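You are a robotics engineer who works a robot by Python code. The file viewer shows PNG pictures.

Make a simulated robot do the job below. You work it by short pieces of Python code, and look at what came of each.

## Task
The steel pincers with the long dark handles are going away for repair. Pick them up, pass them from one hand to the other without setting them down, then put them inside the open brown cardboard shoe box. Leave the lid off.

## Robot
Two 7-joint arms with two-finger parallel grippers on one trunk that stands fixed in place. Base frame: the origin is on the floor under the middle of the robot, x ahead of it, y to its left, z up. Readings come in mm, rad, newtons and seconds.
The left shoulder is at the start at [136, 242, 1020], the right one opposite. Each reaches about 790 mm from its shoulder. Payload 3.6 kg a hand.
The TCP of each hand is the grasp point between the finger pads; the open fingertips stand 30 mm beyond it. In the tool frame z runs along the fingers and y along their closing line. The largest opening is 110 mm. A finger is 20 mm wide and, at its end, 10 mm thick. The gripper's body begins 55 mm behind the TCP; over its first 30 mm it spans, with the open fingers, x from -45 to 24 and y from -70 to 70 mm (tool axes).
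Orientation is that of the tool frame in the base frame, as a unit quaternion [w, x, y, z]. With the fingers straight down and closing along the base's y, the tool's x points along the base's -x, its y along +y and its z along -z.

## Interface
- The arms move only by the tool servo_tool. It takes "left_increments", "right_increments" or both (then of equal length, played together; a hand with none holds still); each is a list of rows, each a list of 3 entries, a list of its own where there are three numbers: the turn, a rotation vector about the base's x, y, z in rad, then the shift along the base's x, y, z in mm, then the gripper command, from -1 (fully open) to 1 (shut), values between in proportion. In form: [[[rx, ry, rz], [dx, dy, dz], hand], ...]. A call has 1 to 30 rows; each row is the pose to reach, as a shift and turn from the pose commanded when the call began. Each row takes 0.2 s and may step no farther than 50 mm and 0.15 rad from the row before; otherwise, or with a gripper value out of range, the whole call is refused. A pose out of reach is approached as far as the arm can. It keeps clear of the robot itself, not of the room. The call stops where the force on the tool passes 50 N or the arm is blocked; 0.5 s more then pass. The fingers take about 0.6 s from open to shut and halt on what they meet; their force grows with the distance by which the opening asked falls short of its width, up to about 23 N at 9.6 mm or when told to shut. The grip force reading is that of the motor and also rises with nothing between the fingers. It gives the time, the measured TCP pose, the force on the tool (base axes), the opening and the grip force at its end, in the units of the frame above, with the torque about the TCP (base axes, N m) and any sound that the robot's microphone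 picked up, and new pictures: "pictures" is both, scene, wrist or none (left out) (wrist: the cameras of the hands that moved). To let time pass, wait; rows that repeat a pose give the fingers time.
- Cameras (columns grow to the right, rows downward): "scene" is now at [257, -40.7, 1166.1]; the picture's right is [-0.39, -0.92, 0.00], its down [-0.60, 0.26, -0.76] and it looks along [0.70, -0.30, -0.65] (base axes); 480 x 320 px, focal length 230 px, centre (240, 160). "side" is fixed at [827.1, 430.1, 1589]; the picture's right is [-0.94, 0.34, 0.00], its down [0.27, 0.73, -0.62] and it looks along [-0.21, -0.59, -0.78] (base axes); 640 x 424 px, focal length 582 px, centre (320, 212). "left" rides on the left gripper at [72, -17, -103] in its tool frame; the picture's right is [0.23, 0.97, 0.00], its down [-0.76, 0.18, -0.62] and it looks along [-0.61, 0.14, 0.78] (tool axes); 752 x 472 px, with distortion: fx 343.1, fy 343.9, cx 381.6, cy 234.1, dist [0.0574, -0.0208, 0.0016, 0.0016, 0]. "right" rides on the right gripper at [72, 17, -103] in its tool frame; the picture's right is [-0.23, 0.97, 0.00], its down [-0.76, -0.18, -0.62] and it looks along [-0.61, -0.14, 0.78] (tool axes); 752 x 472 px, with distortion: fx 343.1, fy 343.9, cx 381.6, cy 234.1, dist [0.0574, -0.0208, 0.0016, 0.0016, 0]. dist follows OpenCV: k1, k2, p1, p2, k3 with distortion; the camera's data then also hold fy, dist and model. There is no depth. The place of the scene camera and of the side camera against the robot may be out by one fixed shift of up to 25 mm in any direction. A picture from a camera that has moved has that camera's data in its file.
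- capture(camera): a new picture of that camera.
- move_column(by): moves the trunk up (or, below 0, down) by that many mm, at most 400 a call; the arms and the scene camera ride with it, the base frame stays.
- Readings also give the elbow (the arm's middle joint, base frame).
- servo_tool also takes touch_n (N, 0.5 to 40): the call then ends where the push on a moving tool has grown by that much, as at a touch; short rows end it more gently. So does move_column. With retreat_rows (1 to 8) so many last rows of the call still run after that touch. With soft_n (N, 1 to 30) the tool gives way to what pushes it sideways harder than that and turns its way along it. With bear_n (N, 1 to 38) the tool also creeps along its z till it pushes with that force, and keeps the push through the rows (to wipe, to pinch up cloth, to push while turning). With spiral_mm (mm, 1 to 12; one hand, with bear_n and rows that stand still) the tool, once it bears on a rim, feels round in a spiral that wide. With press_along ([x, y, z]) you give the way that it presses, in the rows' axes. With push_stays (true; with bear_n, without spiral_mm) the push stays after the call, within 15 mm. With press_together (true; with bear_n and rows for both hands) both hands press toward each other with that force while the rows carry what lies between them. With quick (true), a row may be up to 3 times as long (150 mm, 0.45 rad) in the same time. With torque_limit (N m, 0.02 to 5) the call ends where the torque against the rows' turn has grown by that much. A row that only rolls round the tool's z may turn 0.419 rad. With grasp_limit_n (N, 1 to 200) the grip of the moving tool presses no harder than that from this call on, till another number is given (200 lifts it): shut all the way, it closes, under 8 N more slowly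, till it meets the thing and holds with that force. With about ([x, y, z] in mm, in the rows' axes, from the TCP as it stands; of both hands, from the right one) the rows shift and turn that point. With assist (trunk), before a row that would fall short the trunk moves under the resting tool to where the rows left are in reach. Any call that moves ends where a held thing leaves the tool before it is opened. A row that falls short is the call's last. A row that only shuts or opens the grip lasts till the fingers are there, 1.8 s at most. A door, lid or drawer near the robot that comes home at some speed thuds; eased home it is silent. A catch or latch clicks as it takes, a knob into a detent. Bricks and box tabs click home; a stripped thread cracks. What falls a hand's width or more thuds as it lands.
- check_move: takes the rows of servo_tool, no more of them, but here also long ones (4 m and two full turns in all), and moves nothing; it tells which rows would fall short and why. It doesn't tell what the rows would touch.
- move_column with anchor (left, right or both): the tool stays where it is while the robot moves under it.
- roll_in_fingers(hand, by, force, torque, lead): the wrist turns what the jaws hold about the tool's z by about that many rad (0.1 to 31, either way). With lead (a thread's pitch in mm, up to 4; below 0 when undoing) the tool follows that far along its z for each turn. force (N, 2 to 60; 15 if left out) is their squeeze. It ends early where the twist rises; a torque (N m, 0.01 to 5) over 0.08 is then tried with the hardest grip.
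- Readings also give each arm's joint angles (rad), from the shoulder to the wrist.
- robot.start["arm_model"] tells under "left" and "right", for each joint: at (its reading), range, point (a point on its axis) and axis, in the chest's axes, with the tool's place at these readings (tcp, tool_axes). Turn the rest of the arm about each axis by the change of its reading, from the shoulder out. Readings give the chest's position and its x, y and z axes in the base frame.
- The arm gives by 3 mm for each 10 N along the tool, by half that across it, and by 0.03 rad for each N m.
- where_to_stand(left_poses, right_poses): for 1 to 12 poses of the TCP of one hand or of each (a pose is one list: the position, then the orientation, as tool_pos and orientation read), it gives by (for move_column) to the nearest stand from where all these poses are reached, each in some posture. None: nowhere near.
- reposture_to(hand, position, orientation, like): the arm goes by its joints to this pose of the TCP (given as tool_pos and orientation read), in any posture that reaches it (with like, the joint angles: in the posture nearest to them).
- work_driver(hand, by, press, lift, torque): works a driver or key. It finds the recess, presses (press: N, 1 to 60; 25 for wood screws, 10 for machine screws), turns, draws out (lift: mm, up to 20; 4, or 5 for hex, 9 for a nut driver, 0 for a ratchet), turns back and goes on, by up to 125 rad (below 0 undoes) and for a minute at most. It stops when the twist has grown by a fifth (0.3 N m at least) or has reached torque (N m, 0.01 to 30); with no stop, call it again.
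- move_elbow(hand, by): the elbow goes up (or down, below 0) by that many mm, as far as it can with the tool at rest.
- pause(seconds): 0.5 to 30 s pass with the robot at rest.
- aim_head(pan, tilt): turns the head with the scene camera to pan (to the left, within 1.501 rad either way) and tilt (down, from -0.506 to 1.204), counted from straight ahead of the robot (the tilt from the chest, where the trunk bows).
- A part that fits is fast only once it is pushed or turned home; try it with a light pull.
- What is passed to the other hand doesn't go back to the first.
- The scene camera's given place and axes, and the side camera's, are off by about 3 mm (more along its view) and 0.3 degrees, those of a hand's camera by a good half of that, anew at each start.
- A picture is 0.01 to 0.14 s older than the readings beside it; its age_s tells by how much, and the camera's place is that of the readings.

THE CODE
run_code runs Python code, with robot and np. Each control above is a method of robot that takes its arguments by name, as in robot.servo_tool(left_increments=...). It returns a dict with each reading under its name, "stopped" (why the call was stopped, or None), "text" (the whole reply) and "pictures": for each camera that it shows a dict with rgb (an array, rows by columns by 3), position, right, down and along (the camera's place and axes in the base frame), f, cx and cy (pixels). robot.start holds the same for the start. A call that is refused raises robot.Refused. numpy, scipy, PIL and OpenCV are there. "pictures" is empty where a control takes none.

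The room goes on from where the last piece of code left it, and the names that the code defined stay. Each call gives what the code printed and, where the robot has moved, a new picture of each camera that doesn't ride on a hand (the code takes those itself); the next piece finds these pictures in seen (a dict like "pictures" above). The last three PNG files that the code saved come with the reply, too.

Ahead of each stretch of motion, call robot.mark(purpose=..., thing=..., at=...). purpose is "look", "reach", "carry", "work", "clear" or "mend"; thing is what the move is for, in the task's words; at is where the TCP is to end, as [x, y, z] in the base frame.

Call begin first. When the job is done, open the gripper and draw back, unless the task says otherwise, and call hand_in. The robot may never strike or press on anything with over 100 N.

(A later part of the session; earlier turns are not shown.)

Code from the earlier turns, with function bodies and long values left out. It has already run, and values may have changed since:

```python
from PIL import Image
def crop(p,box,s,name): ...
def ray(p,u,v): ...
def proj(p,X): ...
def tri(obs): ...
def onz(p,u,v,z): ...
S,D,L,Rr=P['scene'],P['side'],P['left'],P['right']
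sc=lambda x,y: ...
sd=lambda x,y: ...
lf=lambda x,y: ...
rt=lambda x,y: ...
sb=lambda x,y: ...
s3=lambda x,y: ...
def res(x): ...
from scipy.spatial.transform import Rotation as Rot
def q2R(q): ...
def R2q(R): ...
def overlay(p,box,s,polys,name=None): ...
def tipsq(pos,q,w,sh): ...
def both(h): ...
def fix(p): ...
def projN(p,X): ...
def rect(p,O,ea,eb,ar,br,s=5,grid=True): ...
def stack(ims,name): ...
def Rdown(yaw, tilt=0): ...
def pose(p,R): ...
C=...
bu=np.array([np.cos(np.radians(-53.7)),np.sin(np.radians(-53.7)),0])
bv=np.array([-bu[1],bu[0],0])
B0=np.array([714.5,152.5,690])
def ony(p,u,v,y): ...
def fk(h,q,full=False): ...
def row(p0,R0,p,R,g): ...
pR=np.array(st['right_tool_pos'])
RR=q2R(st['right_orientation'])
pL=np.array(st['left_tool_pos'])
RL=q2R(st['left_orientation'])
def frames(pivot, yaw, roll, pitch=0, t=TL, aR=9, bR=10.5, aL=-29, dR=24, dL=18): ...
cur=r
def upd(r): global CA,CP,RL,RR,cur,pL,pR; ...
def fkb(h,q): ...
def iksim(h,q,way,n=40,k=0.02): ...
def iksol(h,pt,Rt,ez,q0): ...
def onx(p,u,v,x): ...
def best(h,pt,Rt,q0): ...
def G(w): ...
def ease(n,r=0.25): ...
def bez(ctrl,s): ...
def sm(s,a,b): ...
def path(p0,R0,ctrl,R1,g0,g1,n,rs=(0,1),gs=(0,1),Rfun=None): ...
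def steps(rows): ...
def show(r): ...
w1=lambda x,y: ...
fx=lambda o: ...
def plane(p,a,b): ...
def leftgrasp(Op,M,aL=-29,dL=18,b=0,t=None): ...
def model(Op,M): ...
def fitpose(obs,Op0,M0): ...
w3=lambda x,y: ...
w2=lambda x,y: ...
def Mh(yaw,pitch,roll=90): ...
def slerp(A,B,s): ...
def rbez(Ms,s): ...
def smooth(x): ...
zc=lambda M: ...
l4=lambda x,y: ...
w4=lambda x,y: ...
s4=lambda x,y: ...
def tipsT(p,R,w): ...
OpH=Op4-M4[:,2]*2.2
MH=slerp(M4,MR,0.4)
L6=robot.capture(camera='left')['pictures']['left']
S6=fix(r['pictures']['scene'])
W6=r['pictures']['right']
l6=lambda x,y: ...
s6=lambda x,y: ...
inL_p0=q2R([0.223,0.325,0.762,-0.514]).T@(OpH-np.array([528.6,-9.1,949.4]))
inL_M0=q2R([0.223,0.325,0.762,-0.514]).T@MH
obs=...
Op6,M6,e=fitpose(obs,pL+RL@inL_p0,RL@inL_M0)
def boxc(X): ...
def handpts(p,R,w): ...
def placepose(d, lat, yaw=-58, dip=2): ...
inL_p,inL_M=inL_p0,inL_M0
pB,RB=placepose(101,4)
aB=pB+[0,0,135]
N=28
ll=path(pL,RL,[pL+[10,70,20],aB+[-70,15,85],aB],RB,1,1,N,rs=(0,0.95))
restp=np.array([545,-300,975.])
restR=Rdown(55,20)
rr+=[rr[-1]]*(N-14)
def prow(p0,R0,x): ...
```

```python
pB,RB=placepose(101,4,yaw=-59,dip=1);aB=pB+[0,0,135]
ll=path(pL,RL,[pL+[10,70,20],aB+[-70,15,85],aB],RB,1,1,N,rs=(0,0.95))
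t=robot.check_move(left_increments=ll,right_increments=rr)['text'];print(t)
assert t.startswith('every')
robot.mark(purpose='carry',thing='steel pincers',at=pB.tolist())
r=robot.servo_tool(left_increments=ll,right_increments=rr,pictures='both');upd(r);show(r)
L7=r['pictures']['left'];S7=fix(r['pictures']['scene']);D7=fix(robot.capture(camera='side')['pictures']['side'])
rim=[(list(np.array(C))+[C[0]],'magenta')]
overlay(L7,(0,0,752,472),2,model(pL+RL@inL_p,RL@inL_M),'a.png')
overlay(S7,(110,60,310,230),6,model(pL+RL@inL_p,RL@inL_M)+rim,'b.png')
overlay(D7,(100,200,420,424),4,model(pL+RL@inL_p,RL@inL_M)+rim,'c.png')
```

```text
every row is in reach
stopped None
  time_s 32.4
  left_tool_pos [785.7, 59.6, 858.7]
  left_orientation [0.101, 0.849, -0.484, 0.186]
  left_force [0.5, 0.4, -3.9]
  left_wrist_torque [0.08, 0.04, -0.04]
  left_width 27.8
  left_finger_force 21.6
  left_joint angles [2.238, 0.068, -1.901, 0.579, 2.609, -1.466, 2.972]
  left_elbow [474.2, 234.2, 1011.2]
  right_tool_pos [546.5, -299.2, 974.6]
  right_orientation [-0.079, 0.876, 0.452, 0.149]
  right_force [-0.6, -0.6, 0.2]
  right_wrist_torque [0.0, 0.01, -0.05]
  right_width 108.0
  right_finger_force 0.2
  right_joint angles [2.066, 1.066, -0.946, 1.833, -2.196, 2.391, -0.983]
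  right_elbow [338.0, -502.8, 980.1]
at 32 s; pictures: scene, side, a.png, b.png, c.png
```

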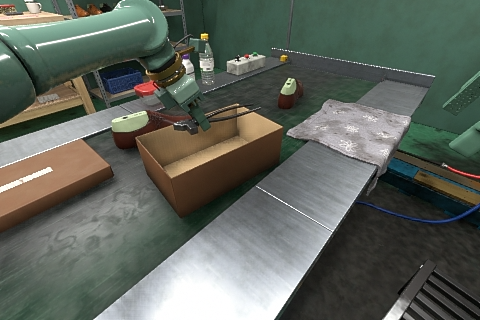

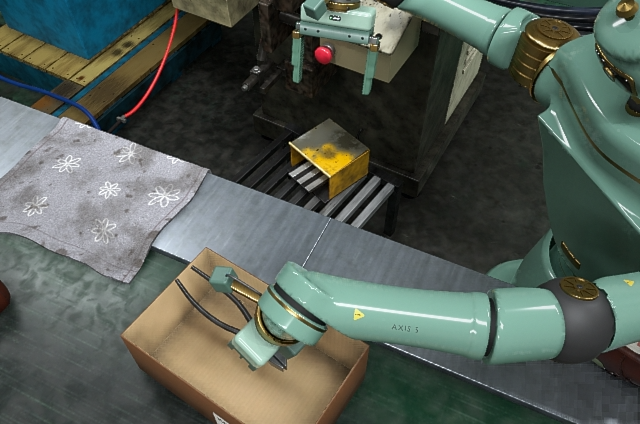

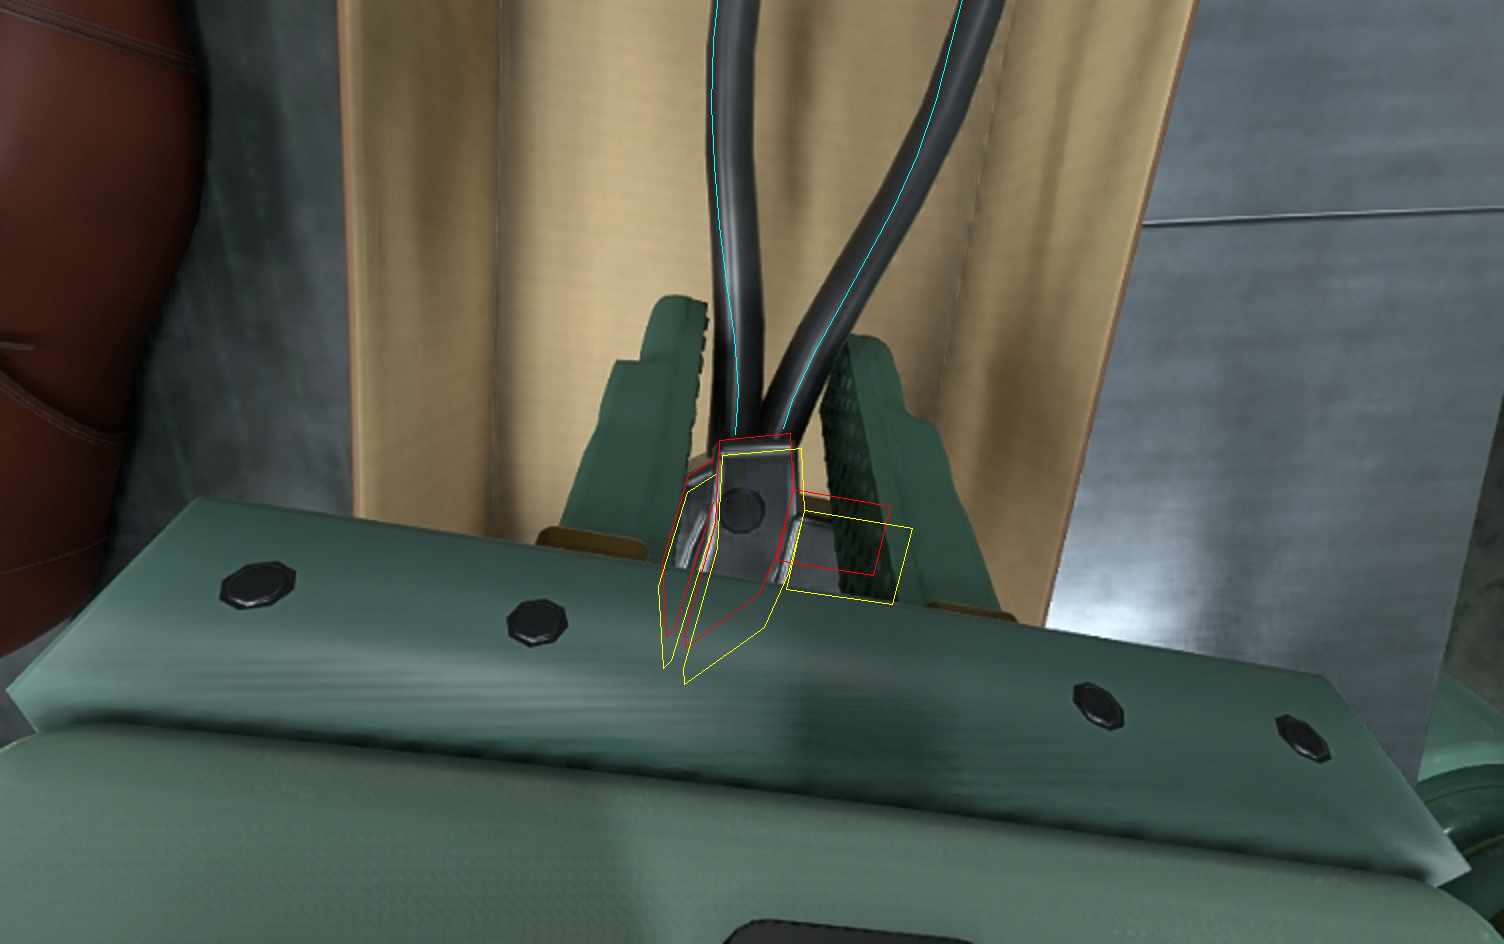

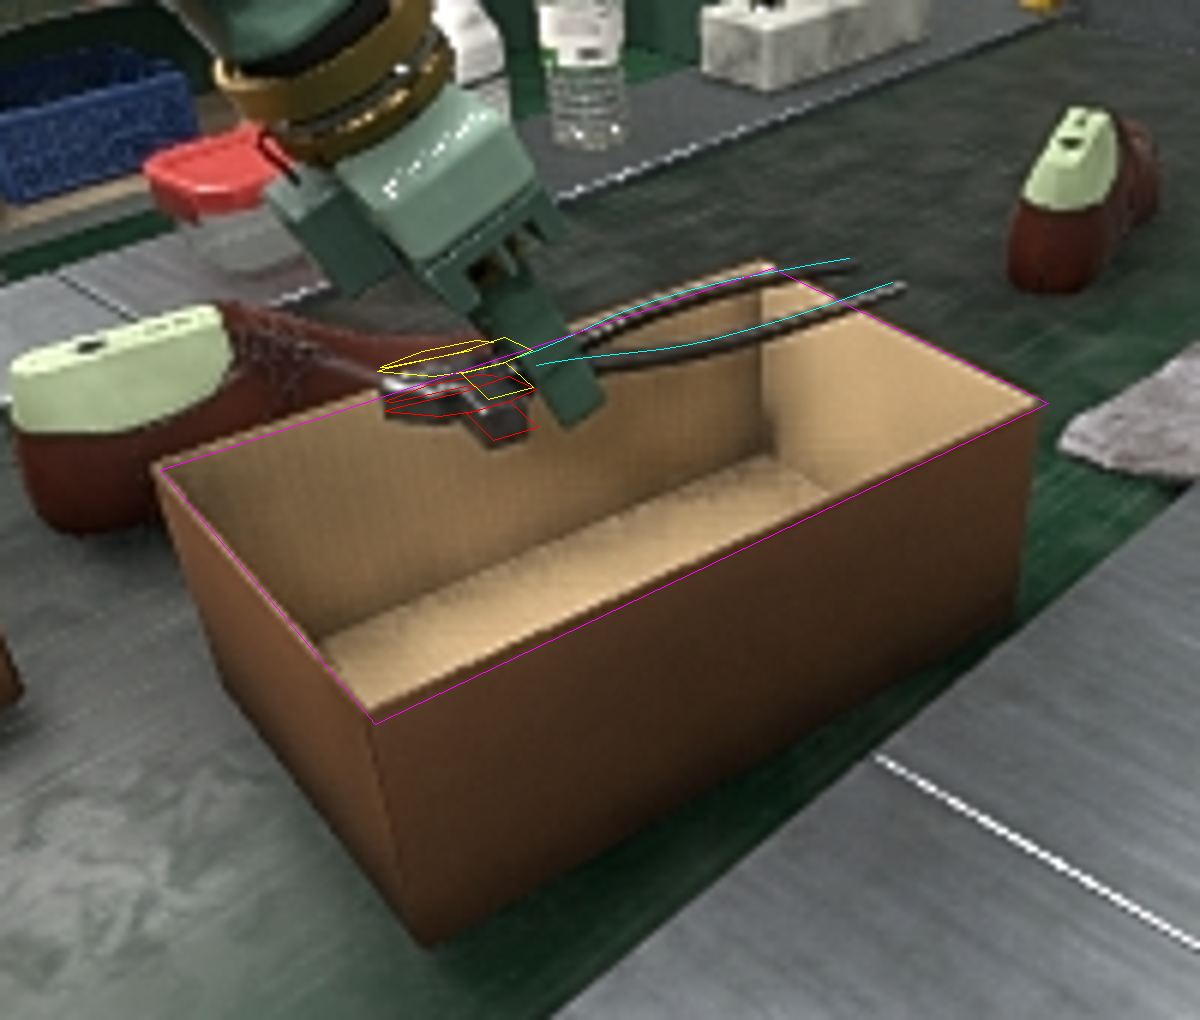

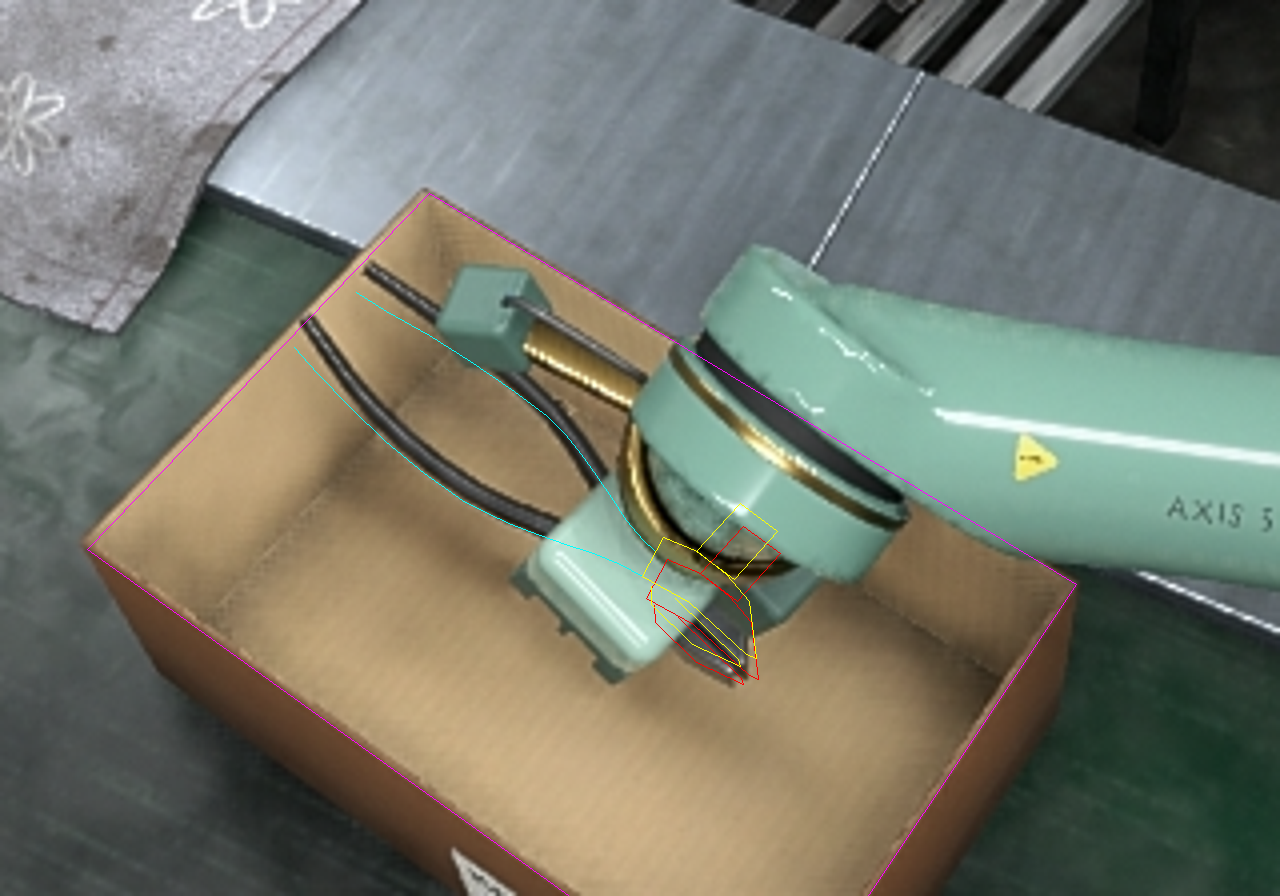

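```python
s7=lambda x,y:(S7,110+x/6-.5,60+y/6-.5);d7=lambda x,y:(D7,100+x/4-.5,200+y/4-.5);l7=lambda x,y:(L7,x/2-.5,y/2-.5)
drop=pB-pL
for uv in[(266,197),(345,297),(262,135),(215,70)]:
    o,d=ray(*s7(*uv))
    for yy in(-20,10):
        t=(yy-(o-pL)@RL[:,1])/(d@RL[:,1]);X=o+t*d;print(uv,(RL.T@(X-pL)).round(),boxc(X+drop).round())
e1=tri([s7(903,287),d7(368,268)])[0];e2=tri([s7(855,267),d7(306,319)])[0];print('ends',boxc(e1).round(),boxc(e2).round(),boxc(e1+drop).round(),boxc(e2+drop).round())
print('rims',[boxc(onz(*l7(*uv),798)).round().tolist() for uv in[(344,30),(356,480),(1185,30),(1048,600)]])
for z in(686,690,694): print('floor edges',z,[boxc(onz(*l7(*uv),z)).round().tolist() for uv in[(501,30),(499,300),(1008,40),(960,300)]])
print('floor corner',boxc(tri([s7(772,452),d7(205,625)])[0]).round(),'bottom outer',boxc(tri([s7(425,950),d7(1058,712)])[0]).round(),boxc(tri([s7(372,718),d7(1076,584)])[0]).round())
```

```text
(266, 197) [-46. -20. -84.] [ 43.  30. 781.]
(266, 197) [-48.  10. -97.] [ 33.   0. 792.]
(345, 297) [-46. -20. -40.] [ 62.  28. 741.]
(345, 297) [-47.  10. -56.] [ 51.  -1. 755.]
(262, 135) [ -35.  -20. -101.] [ 46.  29. 801.]
(262, 135) [ -37.   10. -113.] [ 36.   0. 810.]
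(215, 70) [ -35.  -20. -125.] [ 37.  30. 822.]
(215, 70) [ -37.   10. -135.] [ 28.   1. 830.]
ends [273. -35. 843.] [276.  -5. 842.] [274. -35. 707.] [276.  -5. 706.]
rims [[187.0, 100.0, 798.0], [83.0, 102.0, 798.0], [215.0, -95.0, 798.0], [63.0, -95.0, 798.0]]
floor edges 686 [[224.0, 97.0, 686.0], [128.0, 97.0, 686.0], [247.0, -93.0, 686.0], [149.0, -94.0, 686.0]]
floor edges 690 [[223.0, 96.0, 690.0], [128.0, 96.0, 690.0], [246.0, -92.0, 690.0], [149.0, -92.0, 690.0]]
floor edges 694 [[222.0, 95.0, 694.0], [128.0, 95.0, 694.0], [244.0, -90.0, 694.0], [149.0, -91.0, 694.0]]
floor corner [292.  74. 706.] bottom outer [ -3. -91. 688.] [ -2. -93. 799.]
at 32 s; pictures: none, as the robot has not moved
```

```python
pB,RB=placepose(101,6,yaw=-58,dip=3.2)
near=pB+[0,0,9]
ll=path(pL,RL,[near],RB,1,1,10)
t=robot.check_move(left_increments=ll+[row(pL,RL,pB-[0,0,8],RB,1)])['text'];print(t,pB.round(1))
assert t.startswith('every')
robot.mark(purpose='carry',thing='steel pincers',at=pB.tolist())
r=robot.servo_tool(left_increments=ll);upd(r);print(r['stopped'],pL,r['left_force'],r['left_width'])
if r['stopped'] is None and abs(r['left_force'][2]+3.6)<2.5:
    ll=[[[0,0,0],[0,0,-2.5*k],1] for k in range(1,8)]
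    r=robot.servo_tool(left_increments=ll,touch_n=2.5,pictures='wrist');upd(r);show(r)
L8=robot.capture(camera='left')['pictures']['left'];crop(L8,(0,0,752,472),2,'a.png')
```

```text
every row is in reach [788.7  60.3 723.2]
None [788.8  60.8 732. ] [0.1, -0.6, -3.0] 27.8
stopped stopped in row 6 (left hand): the force on the tool changed by as much as was asked; the commanded pose now lies on the row's line, as far along as the tool got
  time_s 36.5
  left_tool_pos [787.9, 60.7, 723.7]
  left_orientation [0.094, 0.857, -0.476, 0.174]
  left_force [0.1, 0.0, -2.1]
  left_wrist_torque [0.08, 0.07, 0.0]
  left_width 27.8
  left_finger_force 21.2
  left_joint angles [2.026, 0.044, -1.983, 0.56, 2.501, -1.225, 2.859]
  left_elbow [478.5, 230.0, 948.2]
  right_tool_pos [546.5, -299.3, 974.6]
  right_orientation [-0.079, 0.876, 0.452, 0.149]
  right_force [-0.3, 0.4, 0.2]
  right_wrist_torque [0.01, 0.01, 0.0]
  right_width 108.0
  right_finger_force 0.0
  right_joint angles [2.066, 1.066, -0.946, 1.833, -2.196, 2.391, -0.983]
  right_elbow [337.2, -504.0, 977.2]
at 36 s; pictures: scene, side, a.png
```

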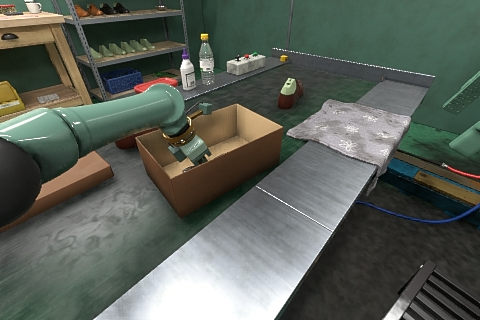

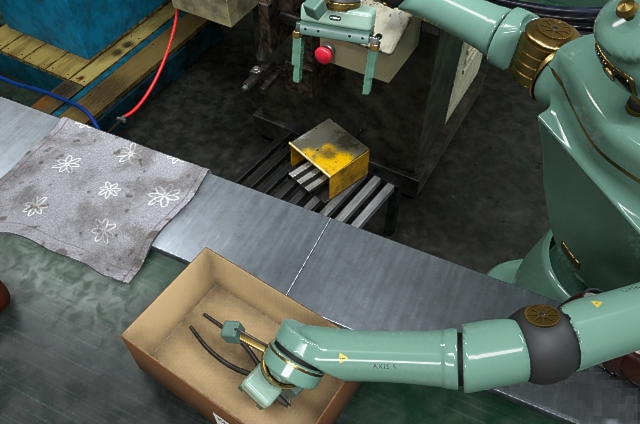

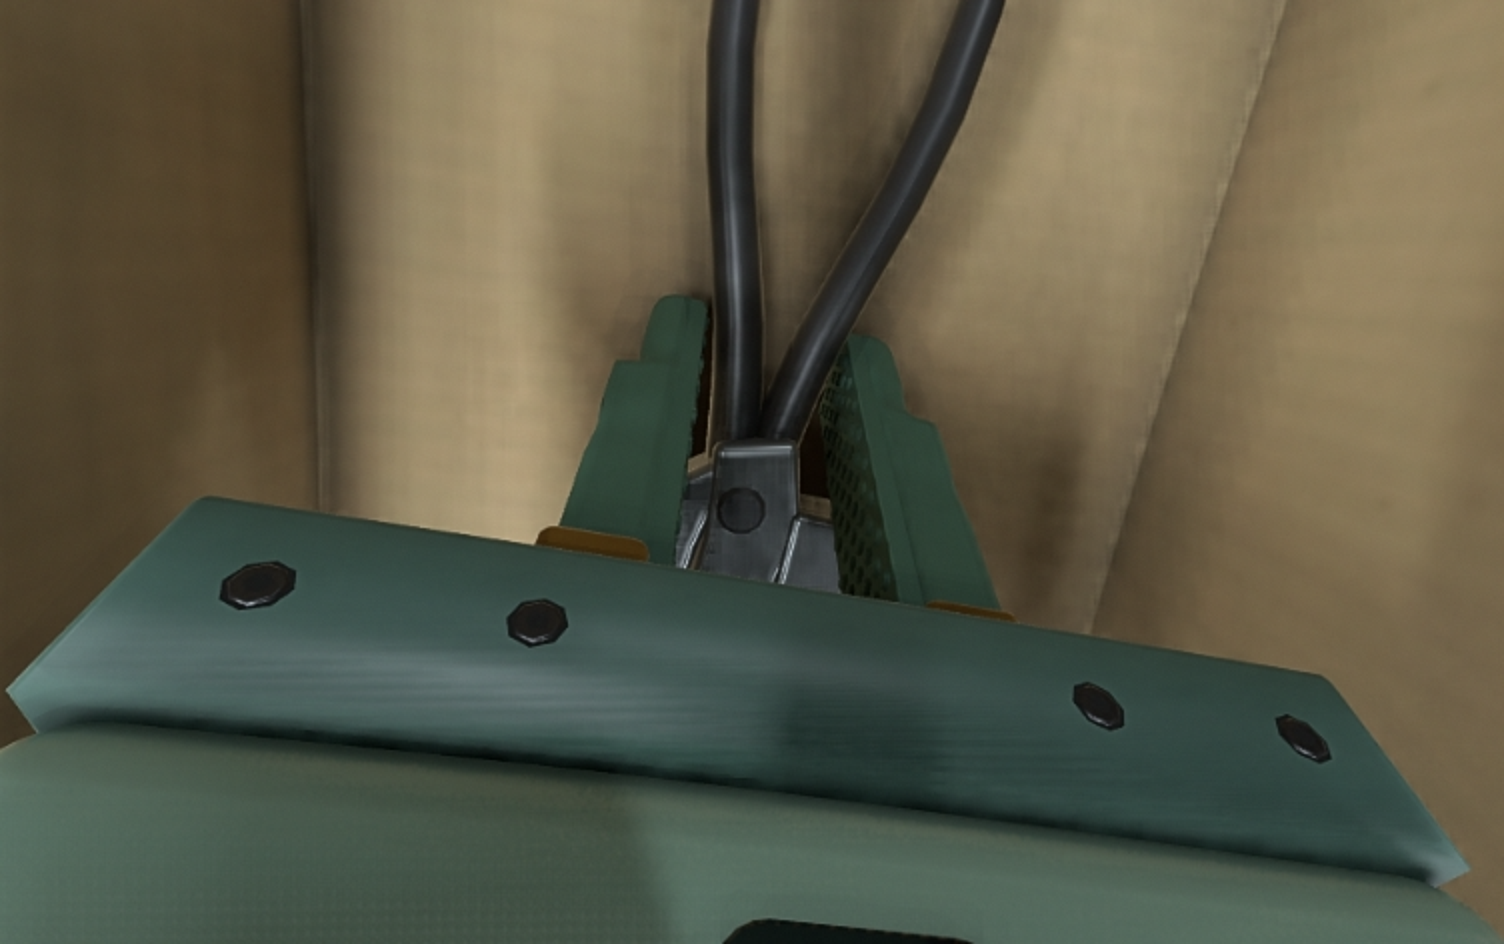

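```python
op=[[[0,0,0],[0,0,z],g] for z,g in((0.5,G(30)),(1,G(36)),(1,G(44)),(1.5,G(50)))]
tgt=np.array([610,190,960.]);tR=Rdown(-85,15)
go=path(pL,RL,[pL+[0,0,170],pL+[-10,10,225],tgt],tR,G(50),-1,16,rs=(0.35,1),gs=(0.4,1))
for x in go: x[1][2]=max(x[1][2],2)
print(steps(op+go))
for x in go:
    p,R=prow(pL,RL,x);bc=np.array([boxc(v) for v in handpts(p,R,(1-x[2])*55)]);low=bc[bc[:,2]<812]
    print(p.round(),(low[:,0].min().round(),low[:,1].min().round(),low[:,1].max().round()) if len(low) else 'above')
t=robot.check_move(left_increments=op+go)['text'];print(t)
```

```text
(np.float64(35.4), 0.058)
[788.  61. 733.] (np.float64(40.0), np.float64(-57.0), np.float64(72.0))
[788.  61. 752.] (np.float64(40.0), np.float64(-57.0), np.float64(72.0))
[787.  61. 778.] (np.float64(49.0), np.float64(-53.0), np.float64(71.0))
[786.  62. 809.] (np.float64(114.0), np.float64(-32.0), np.float64(39.0))
[783.  65. 837.] (np.float64(111.0), np.float64(-32.0), np.float64(38.0))
[778.  68. 862.] above
[771.  74. 883.] above
[762.  81. 901.] above
[749.  90. 917.] above
[734. 101. 930.] above
[714. 116. 940.] above
[690. 133. 948.] above
[662. 153. 954.] above
[637. 171. 958.] above
[619. 183. 959.] above
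[610. 190. 960.] above
every row is in reach
at 36 s; pictures: scene, side
```

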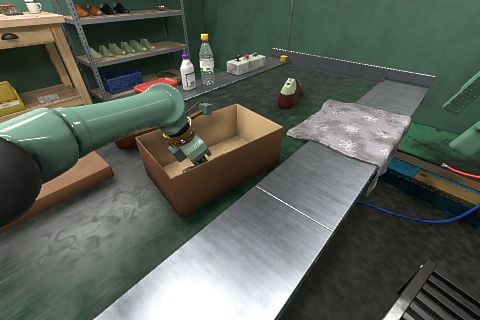

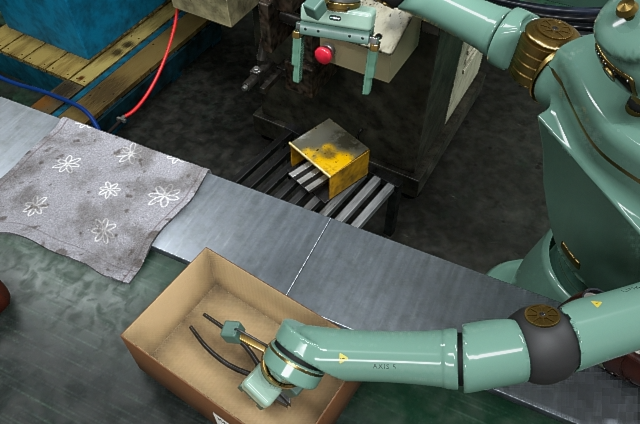

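```python
robot.mark(purpose='clear',thing='steel pincers',at=tgt.tolist())
r=robot.servo_tool(left_increments=op+go,pictures='both');upd(r);show(r);print(r['text'][-300:])
D9=fix(robot.capture(camera='side')['pictures']['side'])
overlay(D9,(100,200,420,424),4,rim,'a.png')
Image.fromarray(np.hstack([D['rgb'],D9['rgb']])).save('b.png')
```

```text
stopped None
  time_s 41.4
  left_tool_pos [609.3, 190.1, 958.3]
  left_orientation [0.086, 0.731, -0.671, 0.097]
  left_force [-0.1, -0.6, -0.5]
  left_wrist_torque [0.03, 0.04, -0.01]
  left_width 108.5
  left_finger_force 0.1
  left_joint angles [2.655, 0.686, -1.909, 1.513, 2.782, -1.803, 2.995]
  left_elbow [383.0, 418.3, 1092.7]
  right_tool_pos [546.2, -299.2, 974.8]
  right_orientation [-0.079, 0.876, 0.452, 0.149]
  right_force [-0.6, 0.4, -0.6]
  right_wrist_torque [-0.03, 0.01, 0.0]
  right_width 108.0
  right_finger_force 0.0
  right_joint angles [2.082, 1.066, -0.948, 1.831, -2.197, 2.402, -0.986]
  right_elbow [340.0, -502.5, 973.4]
2, -0.986]
right_elbow: [340.0, -502.5, 973.4]
left joints allow a turn about the tool's z of: [6.283, -0.175]
trunk travel left (down, up): [-71.0, 692.0]
chest position: [152.5, 1.0, 953.8]
chest axes: [[0.9059, 0.0, -0.4234], [0.0, 1.0, 0.0], [0.4234, 0.0, 0.9059]]
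head pan, tilt: [-0.051, 0.649]
at 41 s; pictures: scene, side, a.png, b.png
```

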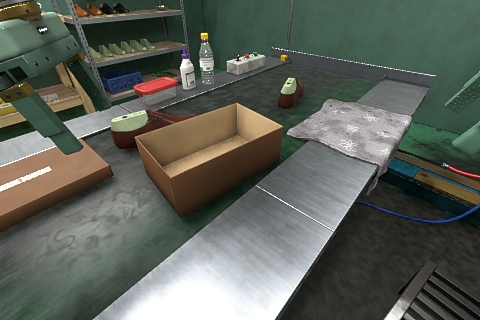

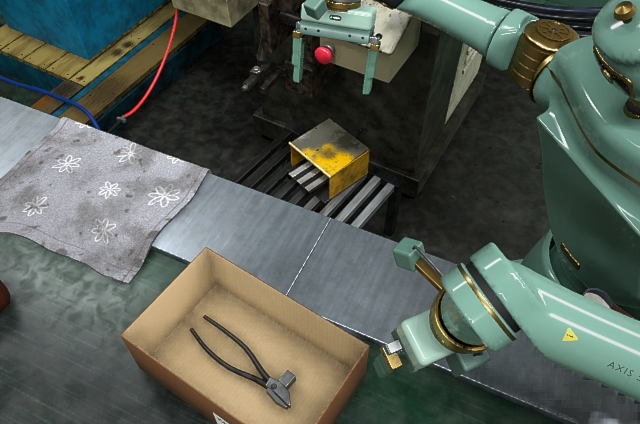

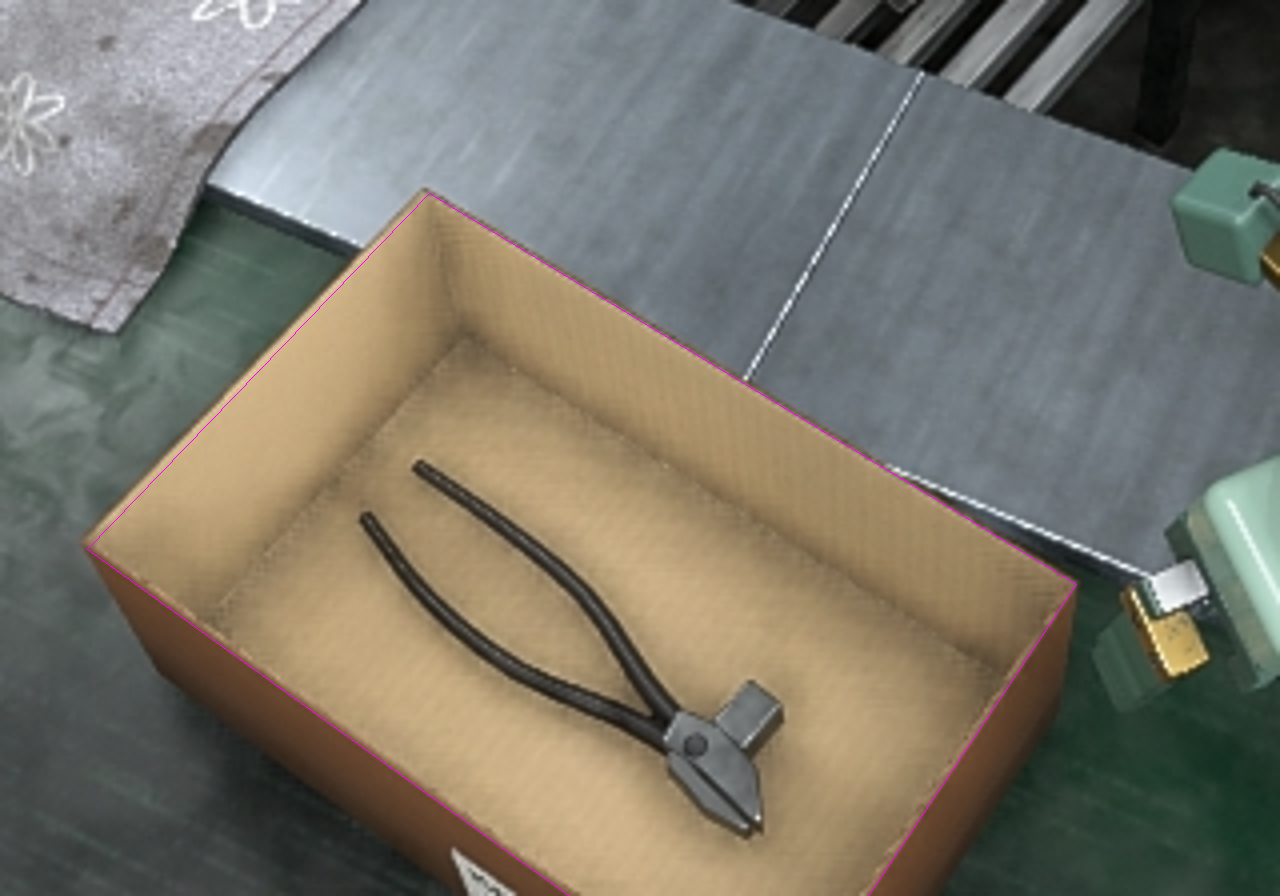

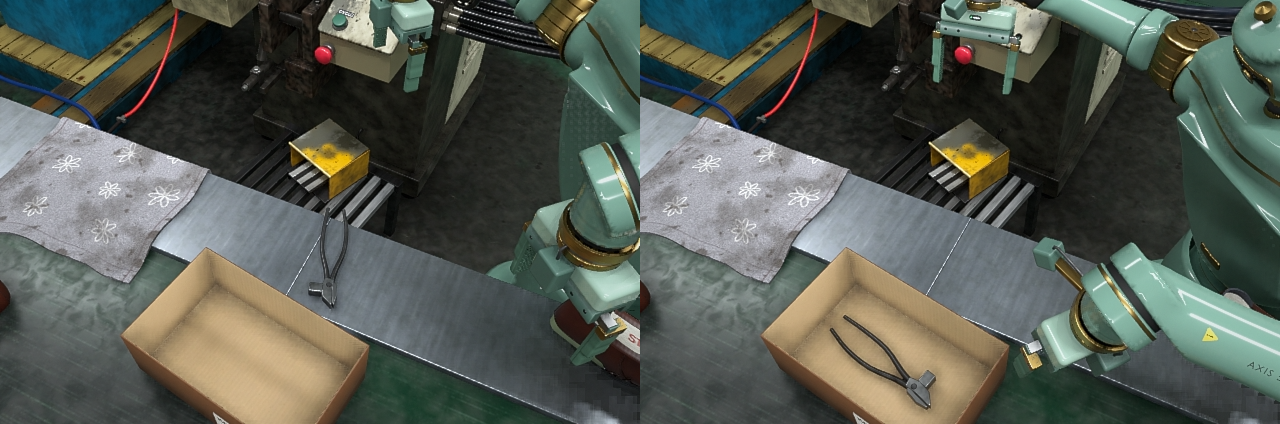

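Request:
hand_in()

```text
Handed in.
```

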